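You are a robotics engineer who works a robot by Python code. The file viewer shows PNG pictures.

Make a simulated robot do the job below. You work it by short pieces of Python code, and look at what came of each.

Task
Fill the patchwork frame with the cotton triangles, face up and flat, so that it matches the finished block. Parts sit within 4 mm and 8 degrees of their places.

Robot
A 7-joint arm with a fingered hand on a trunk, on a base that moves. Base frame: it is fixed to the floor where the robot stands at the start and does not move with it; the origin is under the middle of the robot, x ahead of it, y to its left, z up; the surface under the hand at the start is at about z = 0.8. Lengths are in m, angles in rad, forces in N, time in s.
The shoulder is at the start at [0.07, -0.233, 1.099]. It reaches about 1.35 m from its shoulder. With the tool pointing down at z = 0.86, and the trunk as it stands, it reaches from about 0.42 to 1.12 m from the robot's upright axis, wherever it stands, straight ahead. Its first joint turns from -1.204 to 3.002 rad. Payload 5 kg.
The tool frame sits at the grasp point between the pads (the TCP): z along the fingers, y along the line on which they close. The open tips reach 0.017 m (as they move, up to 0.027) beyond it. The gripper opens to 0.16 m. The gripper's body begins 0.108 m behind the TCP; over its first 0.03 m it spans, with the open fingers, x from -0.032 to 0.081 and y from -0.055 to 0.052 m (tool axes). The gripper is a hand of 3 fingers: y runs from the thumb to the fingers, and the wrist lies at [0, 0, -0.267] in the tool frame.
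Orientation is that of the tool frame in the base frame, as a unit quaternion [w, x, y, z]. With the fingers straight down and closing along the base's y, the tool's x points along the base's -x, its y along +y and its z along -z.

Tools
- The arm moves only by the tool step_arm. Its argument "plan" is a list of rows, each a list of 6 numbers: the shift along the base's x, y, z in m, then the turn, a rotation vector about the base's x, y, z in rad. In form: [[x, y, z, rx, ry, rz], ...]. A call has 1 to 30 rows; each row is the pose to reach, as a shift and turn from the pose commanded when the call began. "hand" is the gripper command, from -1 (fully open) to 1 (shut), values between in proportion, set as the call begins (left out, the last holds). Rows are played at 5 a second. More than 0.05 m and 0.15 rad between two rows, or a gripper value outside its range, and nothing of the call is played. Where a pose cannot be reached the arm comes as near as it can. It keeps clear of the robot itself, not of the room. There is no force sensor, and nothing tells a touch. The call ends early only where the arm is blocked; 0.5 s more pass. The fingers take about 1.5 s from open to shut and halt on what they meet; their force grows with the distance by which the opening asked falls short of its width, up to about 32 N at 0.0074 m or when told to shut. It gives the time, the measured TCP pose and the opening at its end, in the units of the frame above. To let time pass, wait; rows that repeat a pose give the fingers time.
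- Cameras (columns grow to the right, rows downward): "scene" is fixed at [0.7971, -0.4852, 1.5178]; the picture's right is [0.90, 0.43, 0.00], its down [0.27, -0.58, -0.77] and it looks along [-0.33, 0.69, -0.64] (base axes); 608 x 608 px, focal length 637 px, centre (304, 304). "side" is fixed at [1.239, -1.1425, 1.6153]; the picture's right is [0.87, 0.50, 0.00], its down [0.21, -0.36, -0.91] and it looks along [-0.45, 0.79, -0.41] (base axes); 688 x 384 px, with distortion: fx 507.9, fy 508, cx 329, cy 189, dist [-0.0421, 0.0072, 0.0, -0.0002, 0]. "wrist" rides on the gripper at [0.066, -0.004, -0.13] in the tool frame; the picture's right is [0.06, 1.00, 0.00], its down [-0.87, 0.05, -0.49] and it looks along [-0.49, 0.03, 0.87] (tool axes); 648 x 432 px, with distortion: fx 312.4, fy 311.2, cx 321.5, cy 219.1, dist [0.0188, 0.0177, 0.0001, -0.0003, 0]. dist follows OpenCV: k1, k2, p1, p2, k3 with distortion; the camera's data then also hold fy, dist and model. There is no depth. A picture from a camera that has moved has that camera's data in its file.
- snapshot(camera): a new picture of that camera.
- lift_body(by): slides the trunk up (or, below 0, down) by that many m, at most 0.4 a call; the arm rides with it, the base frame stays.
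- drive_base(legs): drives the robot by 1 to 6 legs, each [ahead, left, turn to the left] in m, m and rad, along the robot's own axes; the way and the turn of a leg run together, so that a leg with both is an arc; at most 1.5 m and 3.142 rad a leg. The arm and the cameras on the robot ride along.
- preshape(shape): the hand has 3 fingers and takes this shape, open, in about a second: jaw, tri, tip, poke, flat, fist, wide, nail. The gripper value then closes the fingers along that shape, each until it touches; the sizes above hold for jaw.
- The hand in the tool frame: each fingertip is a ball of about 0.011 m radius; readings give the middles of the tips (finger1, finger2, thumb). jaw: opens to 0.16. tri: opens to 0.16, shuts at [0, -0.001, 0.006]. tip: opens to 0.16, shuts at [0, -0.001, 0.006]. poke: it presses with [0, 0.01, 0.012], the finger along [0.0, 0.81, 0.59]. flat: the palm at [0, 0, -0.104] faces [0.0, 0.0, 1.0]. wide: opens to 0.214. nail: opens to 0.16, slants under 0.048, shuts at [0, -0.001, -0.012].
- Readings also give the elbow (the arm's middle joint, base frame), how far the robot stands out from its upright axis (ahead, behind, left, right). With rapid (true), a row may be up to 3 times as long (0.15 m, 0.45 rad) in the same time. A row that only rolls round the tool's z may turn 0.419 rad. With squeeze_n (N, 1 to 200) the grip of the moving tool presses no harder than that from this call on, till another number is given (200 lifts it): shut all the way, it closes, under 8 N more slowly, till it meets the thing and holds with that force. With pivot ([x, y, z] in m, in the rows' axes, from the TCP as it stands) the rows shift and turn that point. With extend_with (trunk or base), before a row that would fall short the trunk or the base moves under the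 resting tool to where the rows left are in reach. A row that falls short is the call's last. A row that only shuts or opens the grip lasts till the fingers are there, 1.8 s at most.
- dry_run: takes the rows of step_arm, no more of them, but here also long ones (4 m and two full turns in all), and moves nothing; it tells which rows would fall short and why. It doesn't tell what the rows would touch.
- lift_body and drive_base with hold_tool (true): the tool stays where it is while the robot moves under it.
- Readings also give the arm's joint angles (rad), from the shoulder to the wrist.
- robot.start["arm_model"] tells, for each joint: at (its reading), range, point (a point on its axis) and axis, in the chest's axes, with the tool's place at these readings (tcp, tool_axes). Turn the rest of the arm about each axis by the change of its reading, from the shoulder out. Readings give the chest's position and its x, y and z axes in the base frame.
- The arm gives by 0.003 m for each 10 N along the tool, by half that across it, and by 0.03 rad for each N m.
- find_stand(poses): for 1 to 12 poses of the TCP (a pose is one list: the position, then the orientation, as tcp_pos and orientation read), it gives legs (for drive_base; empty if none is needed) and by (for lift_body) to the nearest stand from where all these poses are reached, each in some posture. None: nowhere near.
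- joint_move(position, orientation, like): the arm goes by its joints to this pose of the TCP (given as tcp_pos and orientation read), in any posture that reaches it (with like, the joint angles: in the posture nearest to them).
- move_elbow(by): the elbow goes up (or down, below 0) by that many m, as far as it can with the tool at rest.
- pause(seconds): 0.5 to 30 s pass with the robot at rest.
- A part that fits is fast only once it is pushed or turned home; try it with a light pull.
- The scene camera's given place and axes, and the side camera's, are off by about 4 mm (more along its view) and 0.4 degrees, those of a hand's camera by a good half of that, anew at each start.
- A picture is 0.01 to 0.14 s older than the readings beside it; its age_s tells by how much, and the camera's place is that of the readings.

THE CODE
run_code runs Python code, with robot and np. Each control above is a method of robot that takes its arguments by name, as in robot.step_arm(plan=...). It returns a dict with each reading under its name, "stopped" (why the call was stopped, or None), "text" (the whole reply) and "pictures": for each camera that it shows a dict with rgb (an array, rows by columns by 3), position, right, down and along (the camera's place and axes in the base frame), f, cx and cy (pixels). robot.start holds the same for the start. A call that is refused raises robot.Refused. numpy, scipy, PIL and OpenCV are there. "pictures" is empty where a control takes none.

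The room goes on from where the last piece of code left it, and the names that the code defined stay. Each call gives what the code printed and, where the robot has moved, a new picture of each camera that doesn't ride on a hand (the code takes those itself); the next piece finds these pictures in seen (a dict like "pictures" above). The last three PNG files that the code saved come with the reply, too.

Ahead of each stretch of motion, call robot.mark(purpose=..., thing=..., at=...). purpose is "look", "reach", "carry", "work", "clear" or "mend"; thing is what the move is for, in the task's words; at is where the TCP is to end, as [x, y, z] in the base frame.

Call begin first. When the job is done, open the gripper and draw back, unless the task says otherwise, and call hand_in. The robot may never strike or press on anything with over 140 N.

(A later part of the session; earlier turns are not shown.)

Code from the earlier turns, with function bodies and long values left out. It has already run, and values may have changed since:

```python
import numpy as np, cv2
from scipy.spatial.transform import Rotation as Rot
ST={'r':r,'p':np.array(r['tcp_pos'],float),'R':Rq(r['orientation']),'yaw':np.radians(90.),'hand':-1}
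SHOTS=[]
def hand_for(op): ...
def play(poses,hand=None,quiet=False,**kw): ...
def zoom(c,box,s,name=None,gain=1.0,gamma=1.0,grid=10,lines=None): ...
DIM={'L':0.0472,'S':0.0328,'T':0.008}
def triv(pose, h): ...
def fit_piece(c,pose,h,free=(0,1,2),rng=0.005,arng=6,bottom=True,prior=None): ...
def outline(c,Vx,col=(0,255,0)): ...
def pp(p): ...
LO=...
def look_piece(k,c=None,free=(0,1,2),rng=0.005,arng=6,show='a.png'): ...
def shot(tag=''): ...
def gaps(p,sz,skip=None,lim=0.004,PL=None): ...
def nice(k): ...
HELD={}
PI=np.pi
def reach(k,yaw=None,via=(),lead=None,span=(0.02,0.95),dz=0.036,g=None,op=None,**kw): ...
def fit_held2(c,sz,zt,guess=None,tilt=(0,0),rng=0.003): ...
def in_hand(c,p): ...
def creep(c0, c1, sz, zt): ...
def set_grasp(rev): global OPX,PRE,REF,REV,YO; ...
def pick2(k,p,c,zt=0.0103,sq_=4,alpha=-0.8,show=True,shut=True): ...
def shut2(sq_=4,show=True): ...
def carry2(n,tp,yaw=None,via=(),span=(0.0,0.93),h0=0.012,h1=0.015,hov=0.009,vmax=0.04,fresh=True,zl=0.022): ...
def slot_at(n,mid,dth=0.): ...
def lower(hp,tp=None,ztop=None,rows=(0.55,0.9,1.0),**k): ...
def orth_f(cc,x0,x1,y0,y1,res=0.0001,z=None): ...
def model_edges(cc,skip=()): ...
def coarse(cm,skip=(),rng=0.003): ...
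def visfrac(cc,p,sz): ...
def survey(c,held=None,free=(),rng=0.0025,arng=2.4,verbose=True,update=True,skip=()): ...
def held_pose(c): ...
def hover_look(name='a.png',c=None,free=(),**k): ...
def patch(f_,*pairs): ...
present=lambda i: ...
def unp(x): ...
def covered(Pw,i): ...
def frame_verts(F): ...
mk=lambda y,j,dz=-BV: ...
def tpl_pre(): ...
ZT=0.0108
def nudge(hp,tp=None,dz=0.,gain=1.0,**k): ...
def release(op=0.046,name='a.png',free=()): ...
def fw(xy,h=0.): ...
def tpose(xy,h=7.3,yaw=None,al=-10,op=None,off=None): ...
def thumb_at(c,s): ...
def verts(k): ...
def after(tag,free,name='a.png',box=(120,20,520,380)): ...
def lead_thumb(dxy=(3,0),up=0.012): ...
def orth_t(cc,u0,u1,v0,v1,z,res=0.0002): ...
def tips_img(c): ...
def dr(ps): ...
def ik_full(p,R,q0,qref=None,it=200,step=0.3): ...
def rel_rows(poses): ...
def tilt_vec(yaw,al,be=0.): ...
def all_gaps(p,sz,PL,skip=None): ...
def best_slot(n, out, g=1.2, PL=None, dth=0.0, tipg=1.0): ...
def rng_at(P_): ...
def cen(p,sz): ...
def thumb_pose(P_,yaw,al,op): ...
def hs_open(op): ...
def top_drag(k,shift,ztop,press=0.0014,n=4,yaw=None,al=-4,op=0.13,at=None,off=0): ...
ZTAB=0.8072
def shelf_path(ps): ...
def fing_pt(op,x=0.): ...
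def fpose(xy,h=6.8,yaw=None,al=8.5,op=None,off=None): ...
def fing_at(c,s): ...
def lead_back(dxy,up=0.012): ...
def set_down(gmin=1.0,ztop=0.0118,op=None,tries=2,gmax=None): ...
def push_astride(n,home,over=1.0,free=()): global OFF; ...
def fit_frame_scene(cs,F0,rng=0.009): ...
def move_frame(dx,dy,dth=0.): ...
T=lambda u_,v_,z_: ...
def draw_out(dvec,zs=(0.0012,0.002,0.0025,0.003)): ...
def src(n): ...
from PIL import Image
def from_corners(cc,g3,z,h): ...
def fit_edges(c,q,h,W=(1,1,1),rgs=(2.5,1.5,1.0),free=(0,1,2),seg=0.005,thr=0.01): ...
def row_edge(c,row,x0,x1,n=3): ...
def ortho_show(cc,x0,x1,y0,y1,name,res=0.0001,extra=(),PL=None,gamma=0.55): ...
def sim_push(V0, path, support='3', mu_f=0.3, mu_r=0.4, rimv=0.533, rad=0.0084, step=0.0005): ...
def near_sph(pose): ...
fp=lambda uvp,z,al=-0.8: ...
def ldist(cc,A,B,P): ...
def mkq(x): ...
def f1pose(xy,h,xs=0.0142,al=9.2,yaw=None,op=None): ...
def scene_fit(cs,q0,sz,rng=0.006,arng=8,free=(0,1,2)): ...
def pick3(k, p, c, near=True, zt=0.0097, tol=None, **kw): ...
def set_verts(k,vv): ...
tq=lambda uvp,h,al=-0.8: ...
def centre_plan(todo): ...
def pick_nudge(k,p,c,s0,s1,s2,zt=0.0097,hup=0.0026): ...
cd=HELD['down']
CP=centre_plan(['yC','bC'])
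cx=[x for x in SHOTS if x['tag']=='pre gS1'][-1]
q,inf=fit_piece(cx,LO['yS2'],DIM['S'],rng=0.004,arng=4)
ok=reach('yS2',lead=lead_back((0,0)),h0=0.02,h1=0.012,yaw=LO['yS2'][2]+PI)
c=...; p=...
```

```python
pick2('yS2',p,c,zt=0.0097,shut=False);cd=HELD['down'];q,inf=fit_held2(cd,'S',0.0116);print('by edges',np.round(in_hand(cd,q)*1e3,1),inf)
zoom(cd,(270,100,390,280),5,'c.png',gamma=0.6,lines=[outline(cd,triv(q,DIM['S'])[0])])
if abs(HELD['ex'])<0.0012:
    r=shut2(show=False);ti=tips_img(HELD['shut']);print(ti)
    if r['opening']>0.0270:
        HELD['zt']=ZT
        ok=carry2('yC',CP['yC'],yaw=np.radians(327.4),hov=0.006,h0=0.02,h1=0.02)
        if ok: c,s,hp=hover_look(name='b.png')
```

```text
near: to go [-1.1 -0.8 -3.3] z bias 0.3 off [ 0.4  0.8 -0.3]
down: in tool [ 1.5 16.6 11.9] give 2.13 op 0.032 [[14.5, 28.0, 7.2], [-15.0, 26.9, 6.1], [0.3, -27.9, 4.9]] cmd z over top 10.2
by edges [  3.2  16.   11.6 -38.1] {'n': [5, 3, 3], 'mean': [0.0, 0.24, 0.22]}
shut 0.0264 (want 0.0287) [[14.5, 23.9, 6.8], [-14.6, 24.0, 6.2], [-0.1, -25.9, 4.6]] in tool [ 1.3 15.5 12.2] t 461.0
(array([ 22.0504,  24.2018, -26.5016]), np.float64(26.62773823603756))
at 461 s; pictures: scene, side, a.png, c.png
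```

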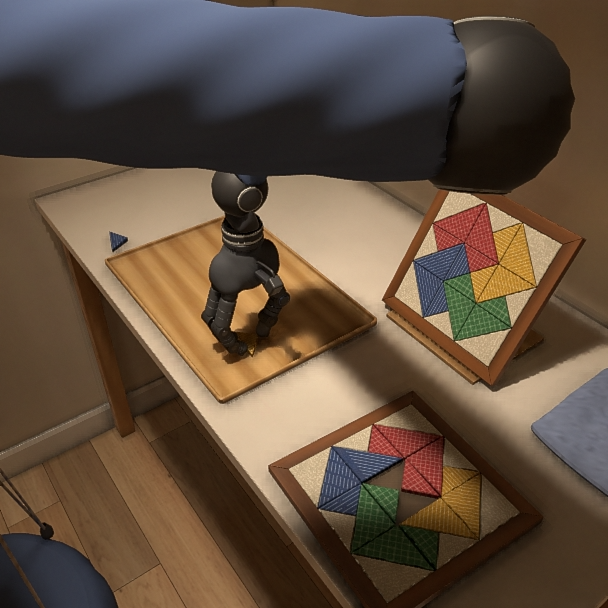

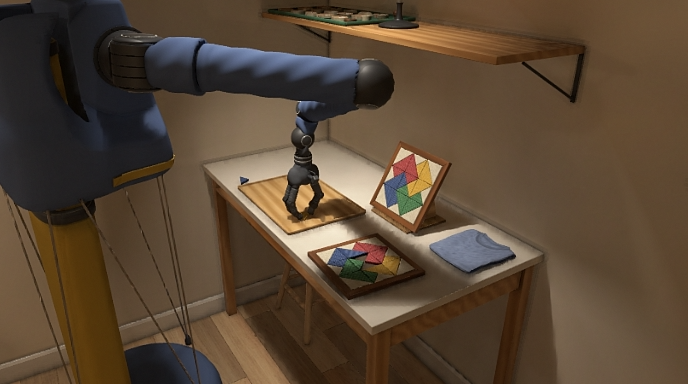

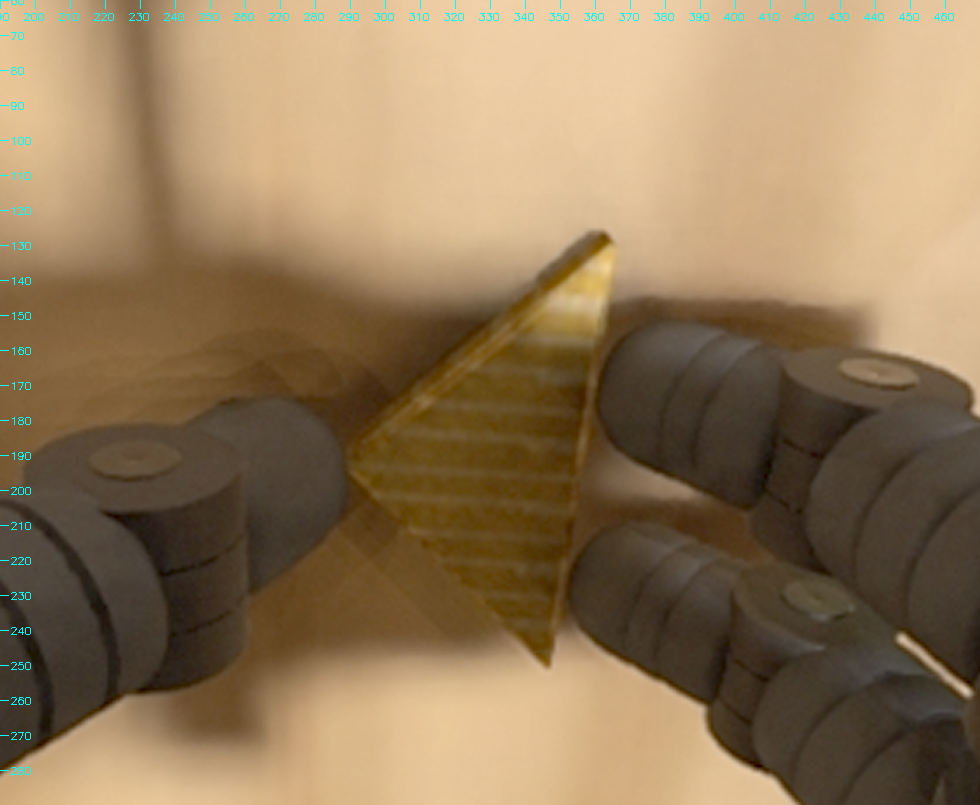

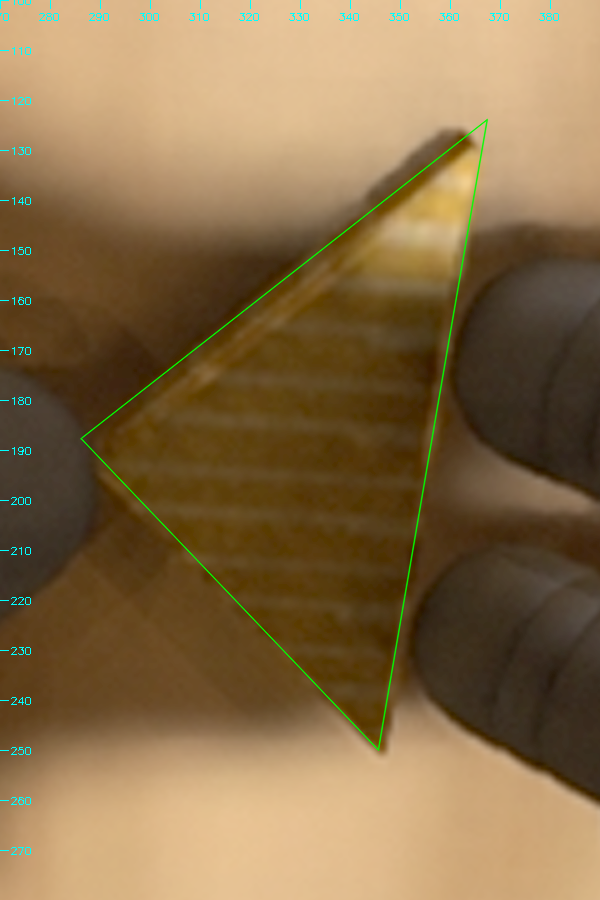

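```python
L_=[[x for x in SHOTS if x['tag']==t_][-1] for t_ in ('shut gS1','shut bS1','shut yS2')]
Image.fromarray(np.hstack([zoom(x,(265,115,385,265),4.5,None,gamma=0.55) for x in L_])).save('a.png')
for x in L_: print(x['tag'],x['tcp'][2],x['tcp_r'][2],x['cmd'][2],np.round(x['cmdR'].T@Rot.from_matrix(x['Rt']@x['cmdR'].T).as_rotvec()*1e3,1))
cp=HELD['pre'];zoom(cp,(275,100,370,240),7,'b.png',gamma=0.6,lines=[outline(cp,triv(HELD['p'],DIM['S'])[0])])
```

```text
shut gS1 0.8248124412515976 0.8242 0.8208804810722374 [ 6.4 -0.8  4.2]
shut bS1 0.8242213157044198 0.8239 0.8233578140681861 [-1.7 -1.8  3.7]
shut yS2 0.8245961462097536 0.8246 0.8226175330425161 [ 3.5 -0.4  5.8]
at 461 s; pictures: a.png, b.png
```

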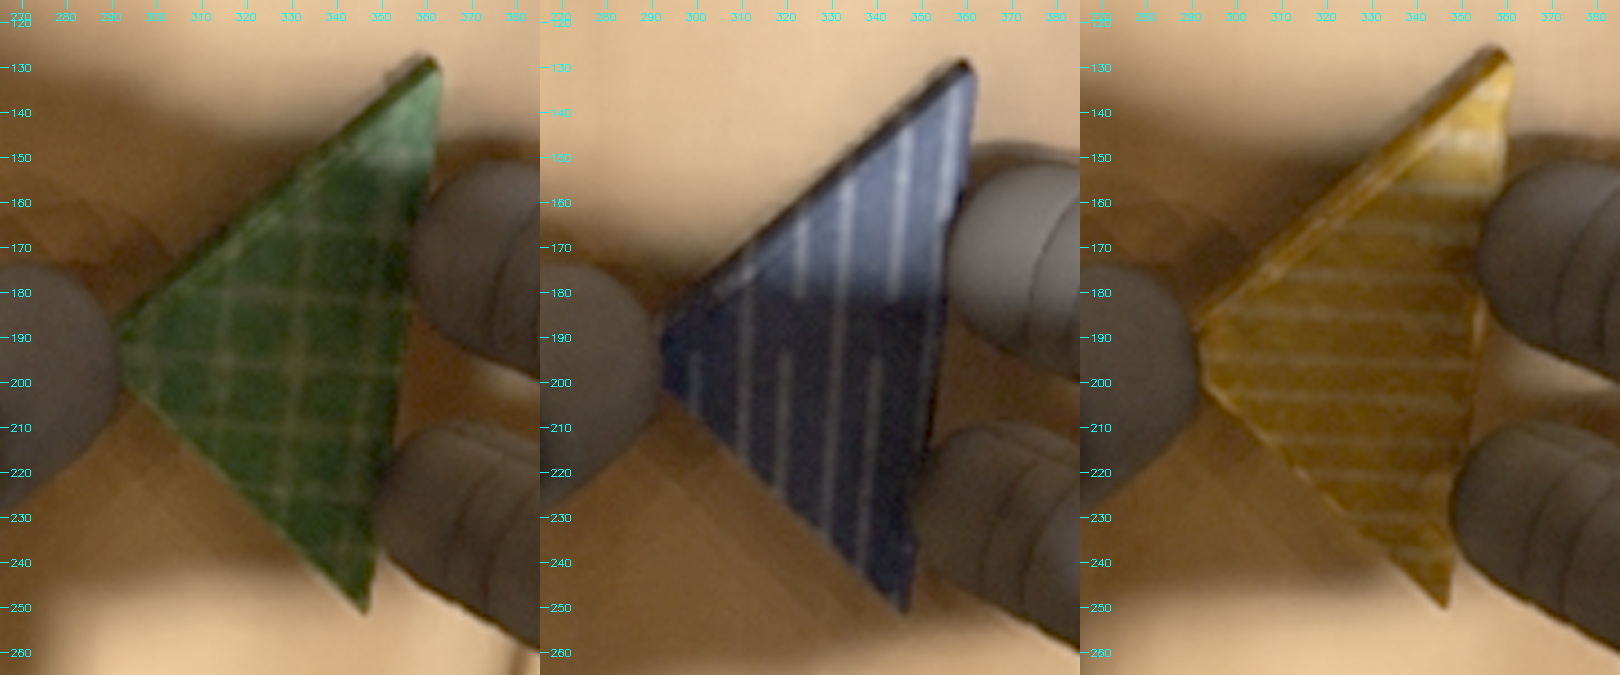

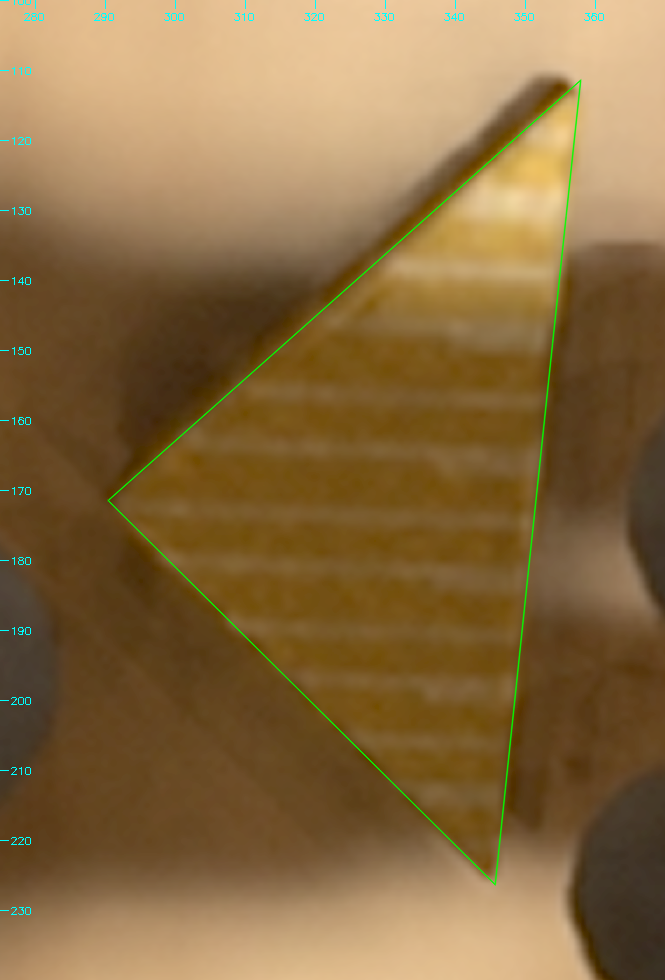

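```python
robot.mark(purpose='mend',thing=nice('yS2')+': take a deeper grip',at=[float(ST['p'][0]),float(ST['p'][1]),0.8235])
R=ST['R'];g=ST['p']+R[:,0]*0.0010-R[:,1]*0.0006;g[2]=0.8210
r=play([(ST['p']+[0,0,0.0006],R,ST['yaw']),(np.r_[g[:2],0.8225],R,ST['yaw']),(g,R,ST['yaw'])],hand=hand_for(0.0335),quiet=True)
cd=shot('down yS2 b');print(r['opening'],cd['tcp'][2],cd['tcp_r'][2],np.round(cd['tips']*1e3,1).tolist(),creep(HELD['down'],cd,'S',ZT))
r=shut2(show=False);print(tips_img(HELD['shut']))
Image.fromarray(np.hstack([zoom(x,(265,115,385,265),4.5,None,gamma=0.55) for x in (L_[0],L_[2],HELD['shut'])])).save('a.png')
```

```text
0.0342 0.8239092122033227 0.8238 [[14.5, 27.4, 7.1], [-14.2, 26.7, 6.0], [0.6, -28.1, 3.1]] (array([-1.14, -0.54, -0.41]), 1.84)
shut 0.0269 (want 0.0287) [[15.0, 22.7, 7.4], [-14.9, 23.4, 7.2], [0.1, -28.1, 4.7]] in tool [ 0.3 14.8 12.1] t 462.9
(array([ 24.3175,  24.0178, -28.0723]), np.float64(29.239911509433554))
at 463 s; pictures: scene, side, a.png
```

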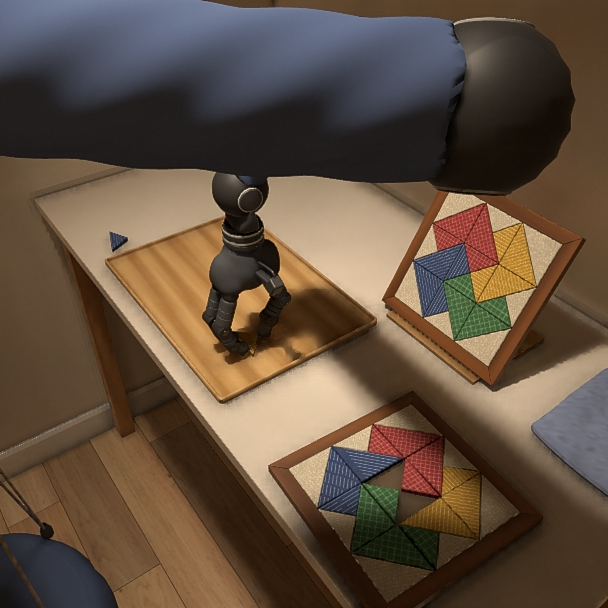

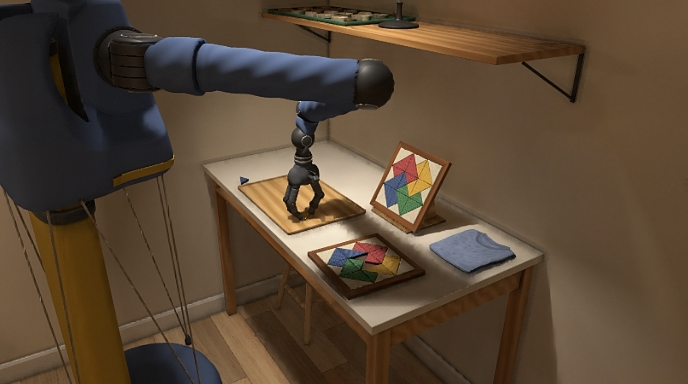

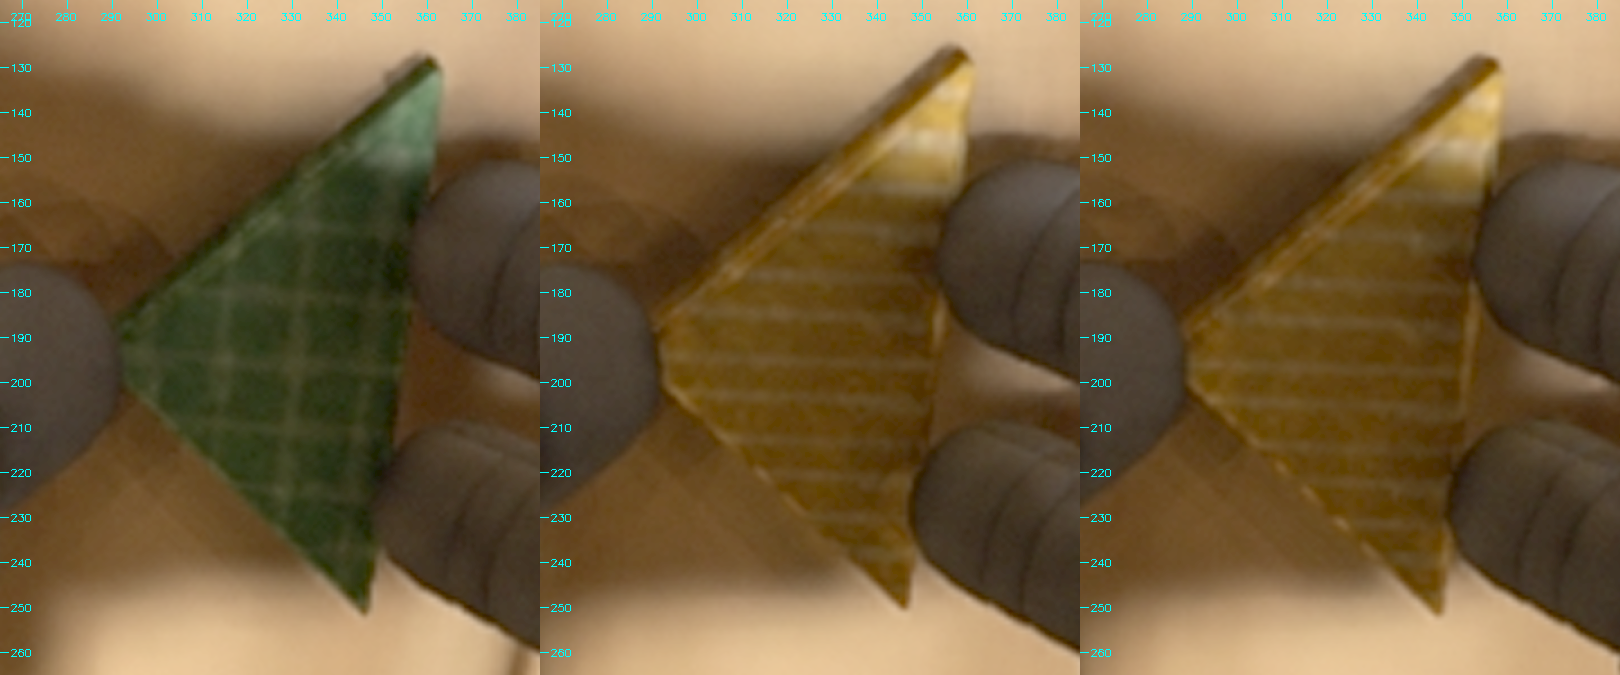

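```python
HELD['zt']=ZT
ok=carry2('yC',CP['yC'],yaw=np.radians(327.4),hov=0.006,h0=0.02,h1=0.02)
if ok: c,s,hp=hover_look()
```

```text
lift opening 0.0264 creep (array([-0.4 , -0.22,  0.89]), 0.02)
yaw 240 -> 327
rows 15 block/wall clear [0.173, 0.429] z [0.848 0.852 0.855 0.858 0.849 0.843] zmax 0.858 shelf 0.161
t 467.7 tcp [0.7212, -0.0101, 0.843] err mm [ 1.8 -0.9  0.2] mrad [ 2.  2. -3.] open 0.0263 q [ 1.61  1.51 -2.03  1.98 -1.19 -0.18 -2.44] elb [0.86 0.01 1.37] 
view [0.5 1.8 0.3] [ 0.3 -1.8  1.1] rms 0.46 seen 14 | cB moved(-0.2,0.0,0.7°) v1.00 n0.44
held ncc 0.80 in tool [ 1.2 14.2] edge-tex [-0.1 -0.2] gaps {'yR': 2.98, 'gBR': 3.83, 'gB': 3.47, 'rC': 1.05, 'gC': 0.5} | off target (frame x,y) [-1.21 -0.43] 0.24° top over rim 19.0 cmd z 0.8428
at 468 s; pictures: scene, side, a.png
```

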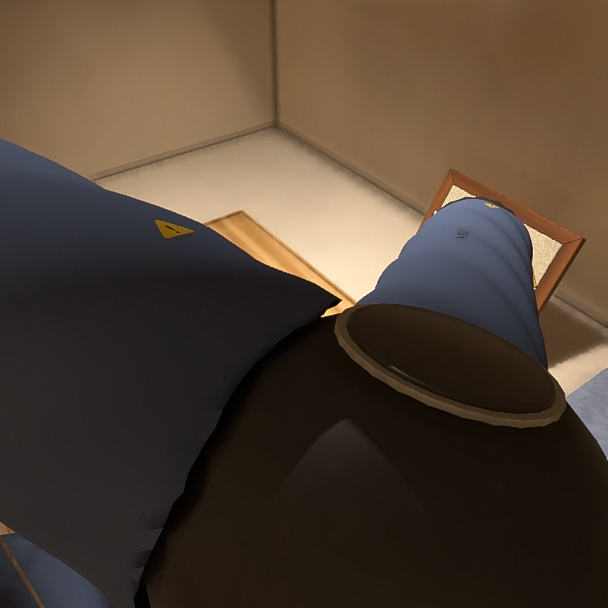

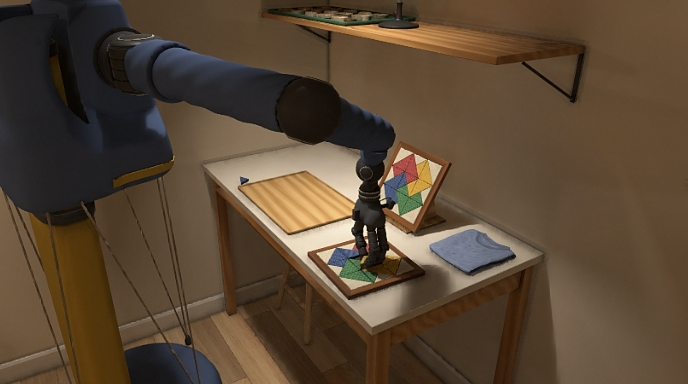

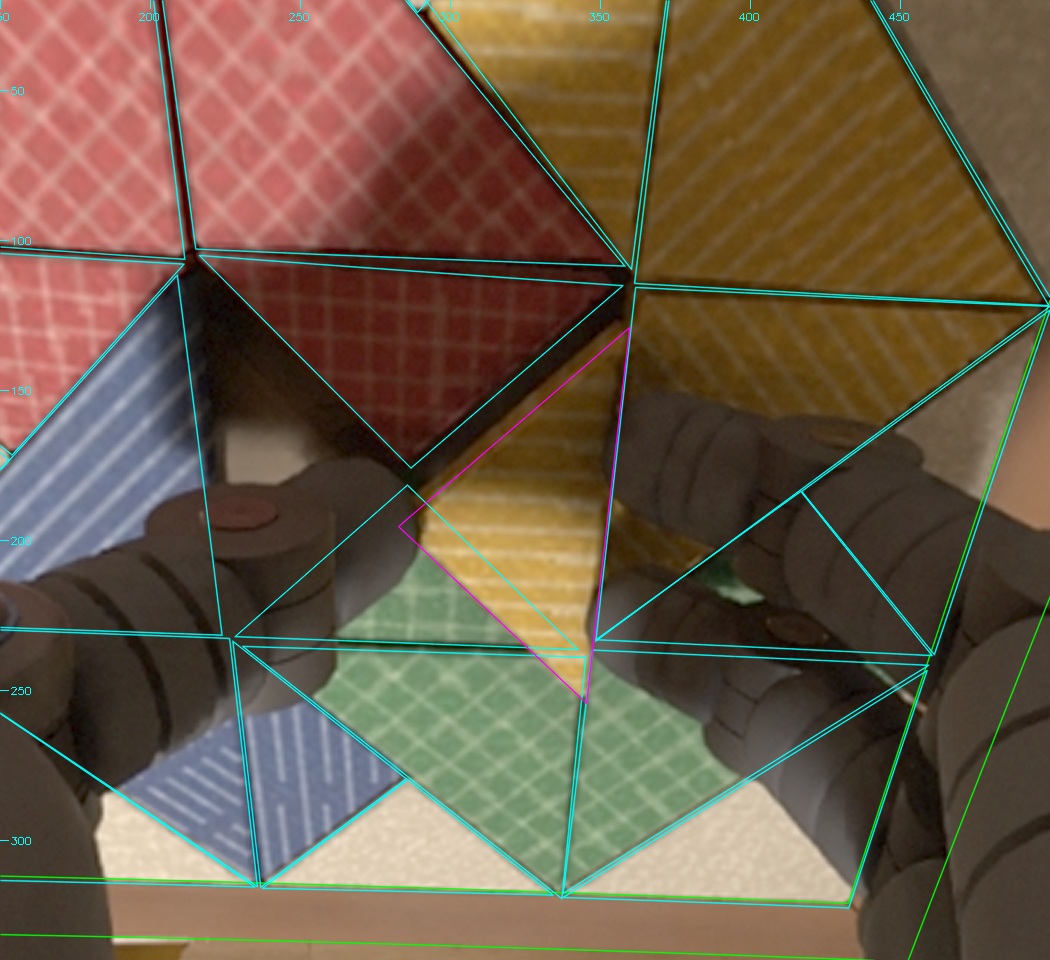

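```python
c,s=set_down(gmin=1.0,ztop=0.0122,op=0.038,gmax=1.0)
```

```text
opening 0.0263 t 468.5
view [ 0.6  0.6 -1.5] [ 0.2  0.8 -1.4] rms 0.41 seen 15 | 
held ncc 0.80 in tool [ 1.2 14.2] edge-tex [-0.3  0.2] gaps {'yR': 2.76, 'rC': 0.7, 'gC': 1.0} | off target (frame x,y) [-1.08  0.17] 0.21° top over rim 12.0 cmd z 0.8360
opening 0.0263 t 469.1
view [-0.3  0.4 -0.5] [ 2.  -2.1 -0.4] rms 0.38 seen 14 | 
held ncc 0.80 in tool [ 1.2 14.2] edge-tex [ 0.  -0.3] gaps {'yR': 1.38, 'gR': 3.33, 'gBR': 3.06, 'gB': 3.49, 'rC': 2.11, 'gC': 1.29} | off target (frame x,y) [ 0.08 -0.34] -0.24° top over rim 11.3 cmd z 0.8361
view [-0.2  0.4 -0.5] [ 2.3 -2.1 -0.3] rms 0.45 seen 16 | *yC moved(0.3,0.3,0.1°) v1.00 n0.83
   yC off nominal [ 0.4 -0.4] -0.1° {'yR': 1.12, 'gR': 2.96, 'gBR': 2.96, 'gB': 3.79, 'rC': 2.03, 'gC': 1.75}
opening 0.0368 t 470.1 landed - aimed (tool x,y) [0.26 0.31] 0.12° ncc 0.83 | 6dof ncc 0.83 corner heights [-0.2 -0.7  0.5]
  same camera: [0.11 0.12] [[1.0, -0.4], [34.9, -34.4], [35.1, 33.6]] off [-0.3 -0.8  0.1]
at 470 s; pictures: scene, side, a.png
```

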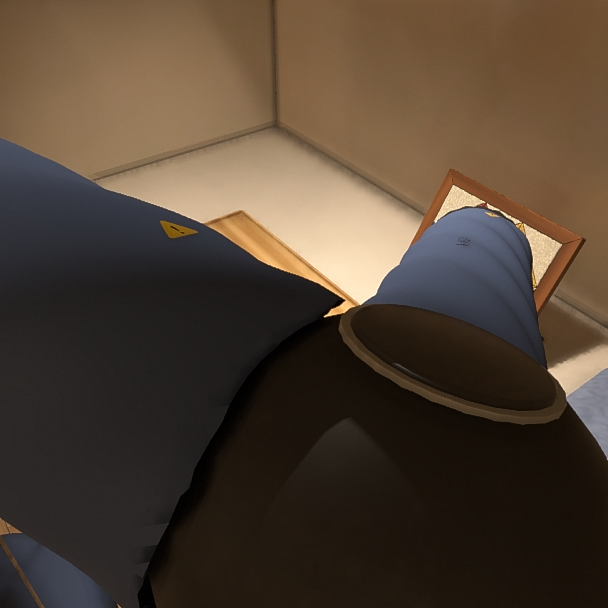

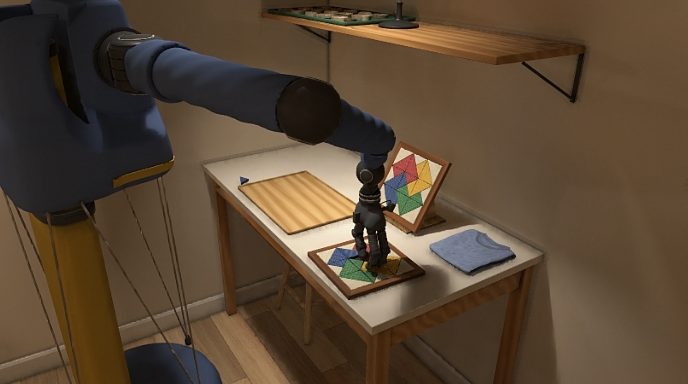

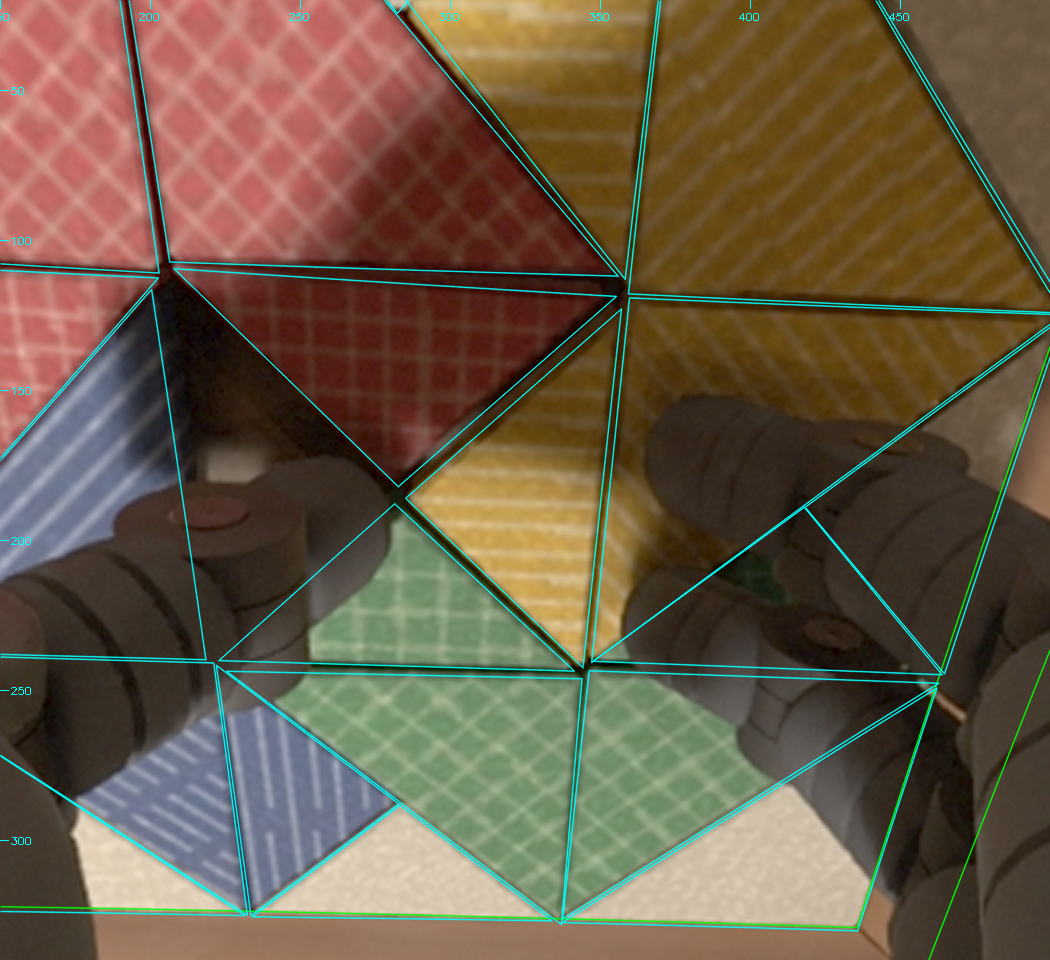

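```python
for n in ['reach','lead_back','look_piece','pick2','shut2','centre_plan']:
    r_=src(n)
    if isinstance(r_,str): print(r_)
print(LO, REV, np.degrees(ST['yaw']), ST['p'], ST['op'])
```

```text
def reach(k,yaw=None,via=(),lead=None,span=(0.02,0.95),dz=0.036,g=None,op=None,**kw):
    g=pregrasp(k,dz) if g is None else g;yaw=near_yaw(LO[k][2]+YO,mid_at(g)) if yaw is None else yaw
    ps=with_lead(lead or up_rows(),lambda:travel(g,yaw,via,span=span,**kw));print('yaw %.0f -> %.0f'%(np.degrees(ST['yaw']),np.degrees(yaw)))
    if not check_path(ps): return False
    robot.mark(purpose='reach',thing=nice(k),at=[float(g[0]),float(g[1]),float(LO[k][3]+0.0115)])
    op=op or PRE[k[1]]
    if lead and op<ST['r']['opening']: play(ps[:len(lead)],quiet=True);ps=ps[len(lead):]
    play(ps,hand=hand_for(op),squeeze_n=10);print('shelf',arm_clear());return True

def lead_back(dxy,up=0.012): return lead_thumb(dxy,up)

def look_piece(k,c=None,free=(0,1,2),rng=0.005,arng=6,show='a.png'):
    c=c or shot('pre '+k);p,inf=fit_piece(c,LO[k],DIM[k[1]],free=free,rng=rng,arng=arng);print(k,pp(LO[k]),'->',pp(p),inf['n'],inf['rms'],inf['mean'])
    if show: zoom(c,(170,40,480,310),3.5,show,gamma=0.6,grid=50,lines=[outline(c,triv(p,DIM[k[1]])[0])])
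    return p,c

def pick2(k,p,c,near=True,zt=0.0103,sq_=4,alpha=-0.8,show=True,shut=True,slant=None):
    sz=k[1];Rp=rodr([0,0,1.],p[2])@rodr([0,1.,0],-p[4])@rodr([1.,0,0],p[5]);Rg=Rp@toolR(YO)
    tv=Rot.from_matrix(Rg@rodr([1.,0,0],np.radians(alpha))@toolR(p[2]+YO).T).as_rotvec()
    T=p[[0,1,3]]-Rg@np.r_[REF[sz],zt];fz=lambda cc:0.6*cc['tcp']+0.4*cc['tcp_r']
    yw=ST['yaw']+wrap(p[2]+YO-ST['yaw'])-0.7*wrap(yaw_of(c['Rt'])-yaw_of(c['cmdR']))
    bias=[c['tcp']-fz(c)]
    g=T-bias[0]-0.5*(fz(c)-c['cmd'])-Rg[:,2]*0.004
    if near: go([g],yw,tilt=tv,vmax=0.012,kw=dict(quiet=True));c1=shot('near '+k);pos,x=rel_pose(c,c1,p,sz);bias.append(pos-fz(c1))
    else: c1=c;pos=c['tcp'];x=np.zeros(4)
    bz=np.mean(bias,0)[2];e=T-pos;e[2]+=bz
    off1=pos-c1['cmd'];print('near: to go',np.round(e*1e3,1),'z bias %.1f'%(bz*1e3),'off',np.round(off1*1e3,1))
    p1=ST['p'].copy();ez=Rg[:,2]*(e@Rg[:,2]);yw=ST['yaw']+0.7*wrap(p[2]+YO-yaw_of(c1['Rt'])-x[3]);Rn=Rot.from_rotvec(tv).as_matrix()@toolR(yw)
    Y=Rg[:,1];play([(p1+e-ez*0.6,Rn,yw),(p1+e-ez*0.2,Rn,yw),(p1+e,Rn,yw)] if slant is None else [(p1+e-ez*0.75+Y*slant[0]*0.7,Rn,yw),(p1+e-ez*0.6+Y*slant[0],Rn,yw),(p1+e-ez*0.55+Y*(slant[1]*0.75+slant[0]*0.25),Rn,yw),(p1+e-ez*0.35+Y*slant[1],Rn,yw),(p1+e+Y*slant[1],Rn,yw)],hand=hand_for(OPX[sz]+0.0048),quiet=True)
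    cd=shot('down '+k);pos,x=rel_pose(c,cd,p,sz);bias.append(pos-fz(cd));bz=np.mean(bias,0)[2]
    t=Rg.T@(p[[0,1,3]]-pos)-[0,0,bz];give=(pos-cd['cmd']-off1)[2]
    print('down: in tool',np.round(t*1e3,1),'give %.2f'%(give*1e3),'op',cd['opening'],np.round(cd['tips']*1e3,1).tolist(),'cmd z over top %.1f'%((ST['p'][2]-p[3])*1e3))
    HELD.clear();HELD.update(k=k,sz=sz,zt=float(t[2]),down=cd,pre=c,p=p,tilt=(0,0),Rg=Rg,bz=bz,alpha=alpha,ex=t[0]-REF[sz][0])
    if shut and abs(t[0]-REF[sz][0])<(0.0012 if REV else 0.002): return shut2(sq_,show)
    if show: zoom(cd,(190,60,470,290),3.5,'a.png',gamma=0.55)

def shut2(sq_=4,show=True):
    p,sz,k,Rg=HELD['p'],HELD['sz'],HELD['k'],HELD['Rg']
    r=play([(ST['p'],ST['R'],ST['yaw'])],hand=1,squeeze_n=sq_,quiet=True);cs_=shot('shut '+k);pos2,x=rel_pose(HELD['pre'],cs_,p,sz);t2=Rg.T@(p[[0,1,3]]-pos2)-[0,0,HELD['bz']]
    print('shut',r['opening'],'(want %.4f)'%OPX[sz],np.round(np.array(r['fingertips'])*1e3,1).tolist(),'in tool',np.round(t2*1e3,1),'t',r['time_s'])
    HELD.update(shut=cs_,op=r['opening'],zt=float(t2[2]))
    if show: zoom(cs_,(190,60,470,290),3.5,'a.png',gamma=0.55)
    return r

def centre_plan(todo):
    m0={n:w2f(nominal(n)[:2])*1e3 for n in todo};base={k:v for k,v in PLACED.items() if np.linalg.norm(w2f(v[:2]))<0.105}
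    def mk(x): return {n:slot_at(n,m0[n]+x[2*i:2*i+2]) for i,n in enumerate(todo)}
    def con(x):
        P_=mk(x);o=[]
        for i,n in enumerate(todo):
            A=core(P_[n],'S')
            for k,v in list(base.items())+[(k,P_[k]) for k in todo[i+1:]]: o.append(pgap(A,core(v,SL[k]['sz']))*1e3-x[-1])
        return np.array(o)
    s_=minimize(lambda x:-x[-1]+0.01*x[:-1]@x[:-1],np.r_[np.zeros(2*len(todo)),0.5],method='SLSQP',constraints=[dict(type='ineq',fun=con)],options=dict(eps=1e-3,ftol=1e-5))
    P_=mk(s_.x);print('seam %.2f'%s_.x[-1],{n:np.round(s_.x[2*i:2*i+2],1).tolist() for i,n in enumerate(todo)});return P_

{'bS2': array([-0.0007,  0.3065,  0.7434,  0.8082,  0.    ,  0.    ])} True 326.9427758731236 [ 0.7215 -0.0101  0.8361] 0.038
at 470 s; pictures: none, as the robot has not moved
```

```python
LO['bS2'][3]=ZTAB
ok=reach('bS2',lead=lead_back((0,0)),h0=0.02,h1=0.012,yaw=LO['bS2'][2]+PI)
if ok: p,c=look_piece('bS2',rng=0.007)
```

```text
yaw 327 -> 223
rows 23 block/wall clear [0.179, 0.194] z [0.839 0.848 0.852 0.858 0.846 0.843] zmax 0.858 shelf 0.071
t 475.7 tcp [0.0112, 0.3167, 0.8437] err mm [ 0.3 -1.5  0.5] mrad [-2.  1. -7.] open 0.0347 q [ 1.53  0.09 -1.93  1.83 -1.23 -0.13  0.67] elb [0.24 0.4  1.35] 
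shelf 0.053
bS2 [-0.0007 0.3065 42.6 deg z 0.8072 tilt 0.0 0.0] -> [-0.0017 0.3090 42.1 deg z 0.8072 tilt 0.0 0.0] [5, 8, 5] 0.14 [-0.13, -0.11, -0.12]
at 476 s; pictures: scene, side, a.png
```

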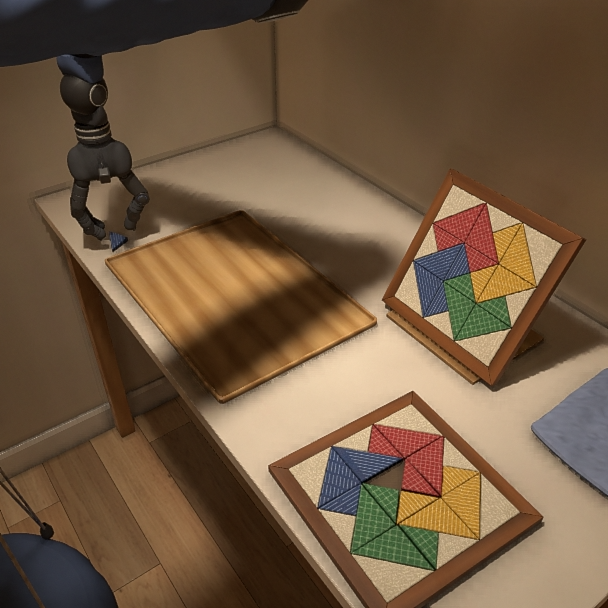

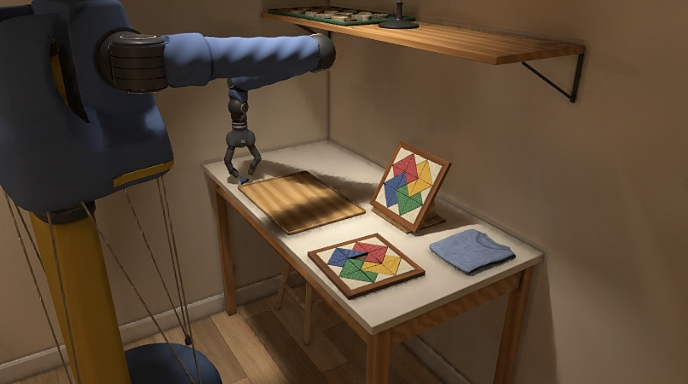

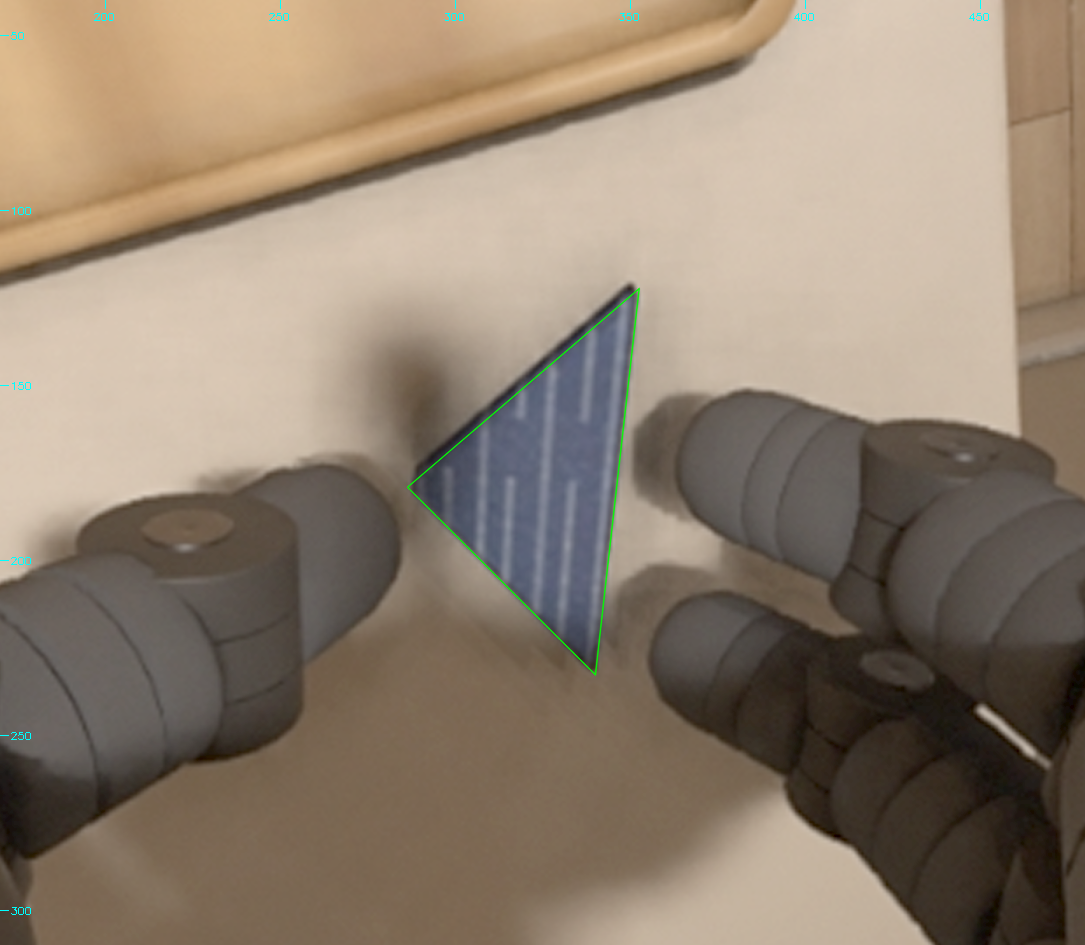

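```python
SC23=seen['scene']
pick2('bS2',p,c,zt=0.0097,shut=False)
print('ex',HELD['ex']*1e3)
```

```text
near: to go [-0.3  0.4 -2.7] z bias 0.6 off [-0.5 -1.3  0.5]
down: in tool [ 1.3 17.  11.8] give 2.19 op 0.033 [[14.1, 28.3, 6.9], [-15.3, 28.0, 7.5], [0.2, -29.4, 5.4]] cmd z over top 9.9
ex 0.549369851216003
at 477 s; pictures: scene, side, a.png
```

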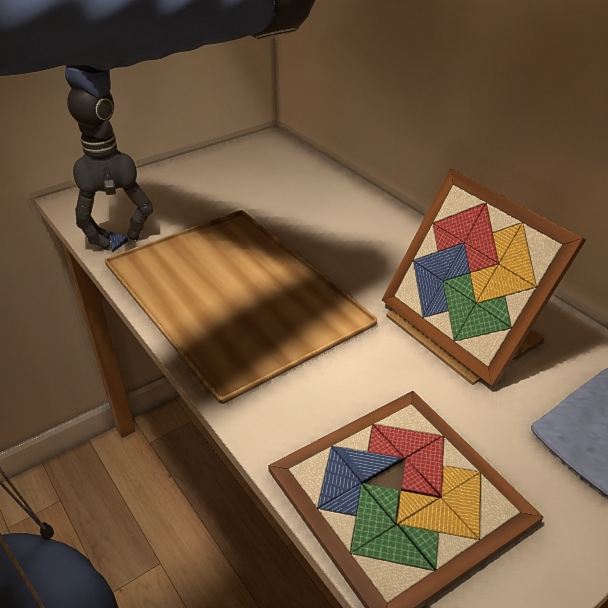

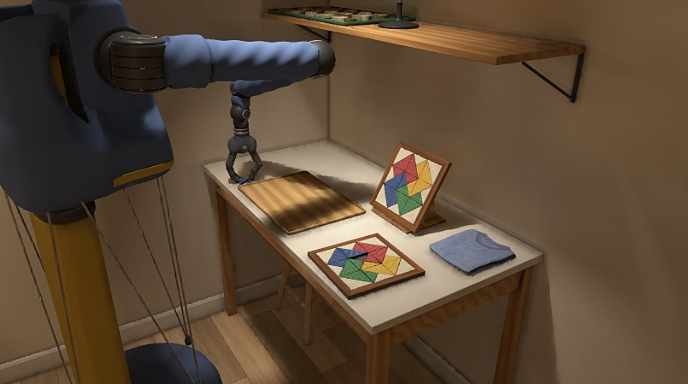

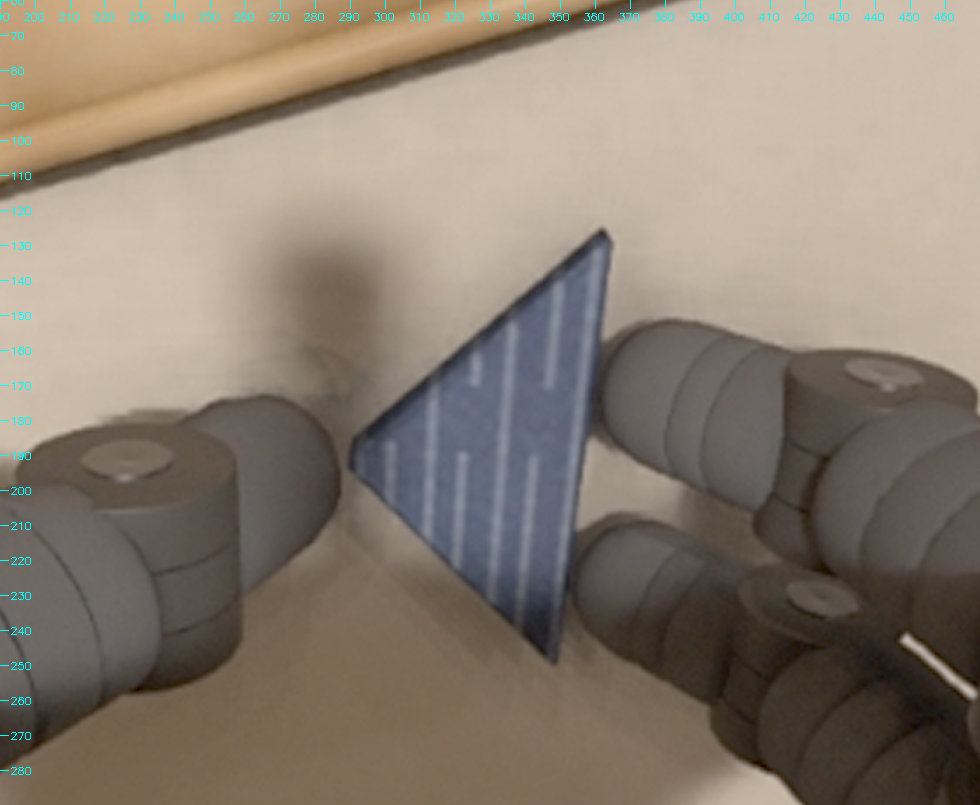

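```python
r=shut2()
```

```text
shut 0.0293 (want 0.0287) [[14.8, 25.2, 5.6], [-15.1, 23.7, 6.1], [0.1, -25.1, 4.6]] in tool [ 1.3 15.9 11.4] t 477.9
at 478 s; pictures: scene, side, a.png
```

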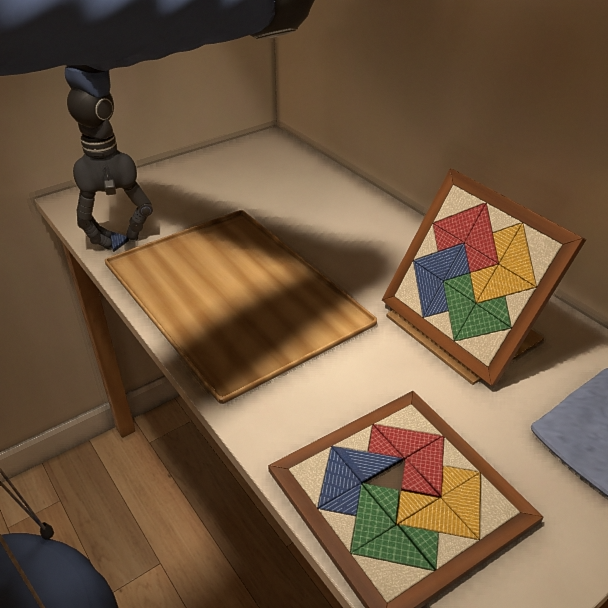

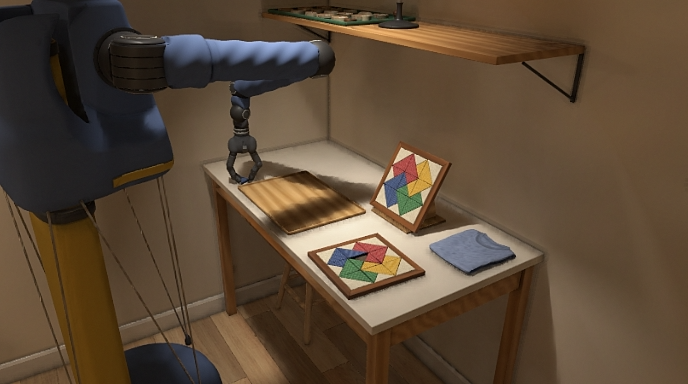

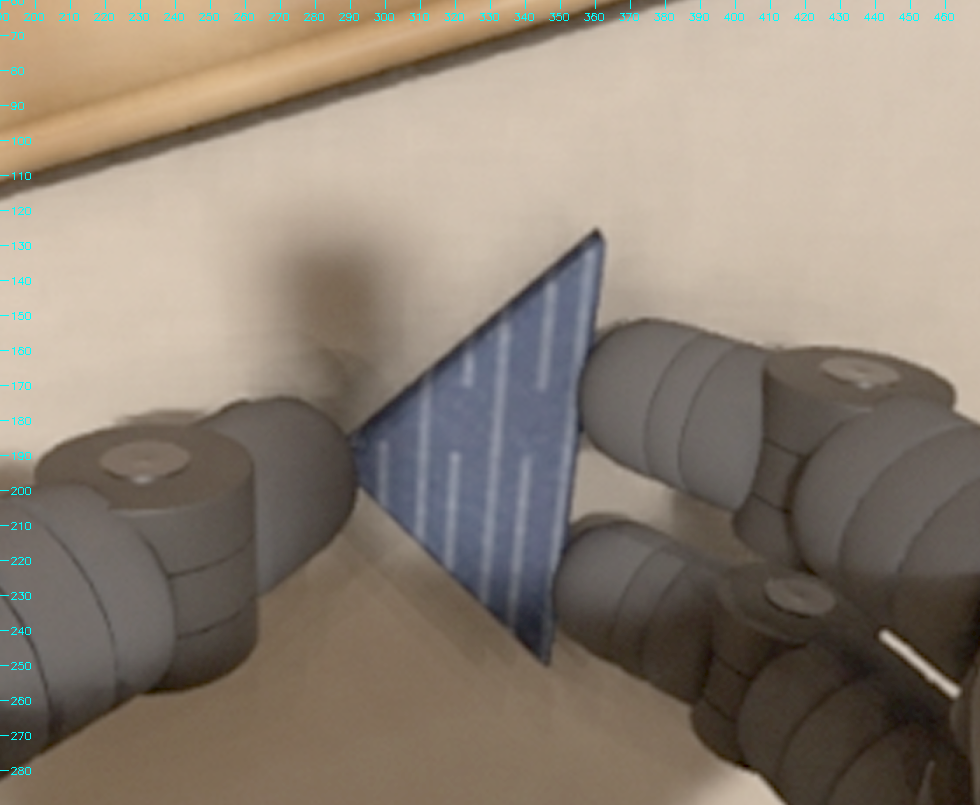

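```python
CP=centre_plan(['bC']);print(CP, gaps(CP['bC'],'S'))
ok=carry2('bC',CP['bC'],yaw=np.radians(147.4),hov=0.006,h0=0.02,h1=0.02,zl=0.024)
if ok: c,s,hp=hover_look()
```

```text
seam 1.77 {'bC': [-0.8, 0.4]}
{'bC': array([ 0.6752,  0.021 , -0.5693,  0.8139,  0.    ,  0.    ])} {'rTL': 2.83, 'rLf': 2.45, 'bL': 1.77, 'rT': 3.81, 'rC': 1.77, 'gC': 1.77, 'yC': 3.09}
lift opening 0.0277 creep (array([-0.07,  0.27,  0.66]), 0.03)
yaw 222 -> 147
rows 22 block/wall clear [0.177, 0.206] z [0.845 0.848 0.851 0.857 0.847 0.843] zmax 0.857 shelf 0.046
t 485.3 tcp [0.6896, 0.0143, 0.8419] err mm [ 0.1  1.5 -0.9] mrad [-2. -4. -0.] open 0.0251 q [ 1.58  1.47 -2.    2.01 -1.18 -0.18  0.76] elb [0.85 0.03 1.37] 
LOST
at 485 s; pictures: scene, side
```

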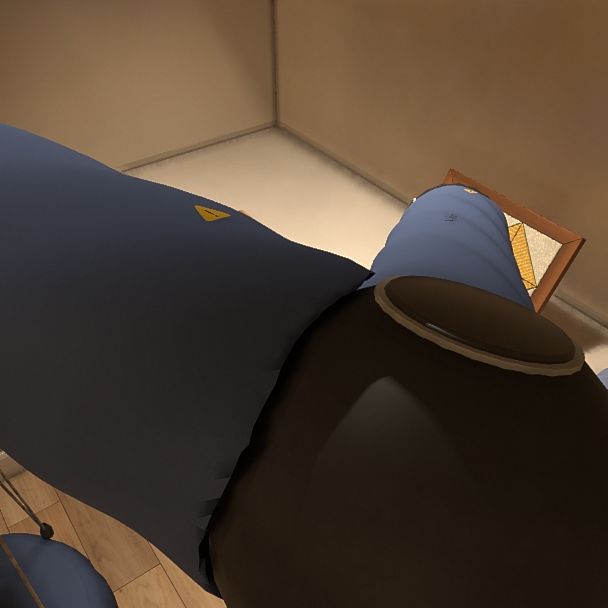

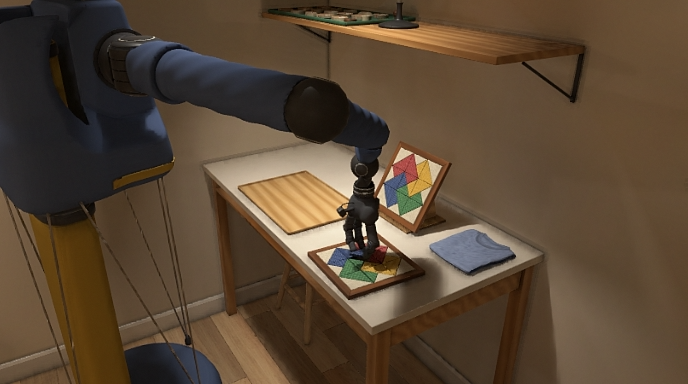

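```python
c=shot('hover bC');print(c['opening'],np.round(c['tips']*1e3,1).tolist())
zoom(c,(170,40,480,310),3.5,'a.png',gamma=0.6)
```

```text
0.0251 [[15.4, 24.4, 6.8], [-15.1, 23.5, 6.4], [0.1, -25.1, 4.6]]
at 485 s; pictures: a.png
```

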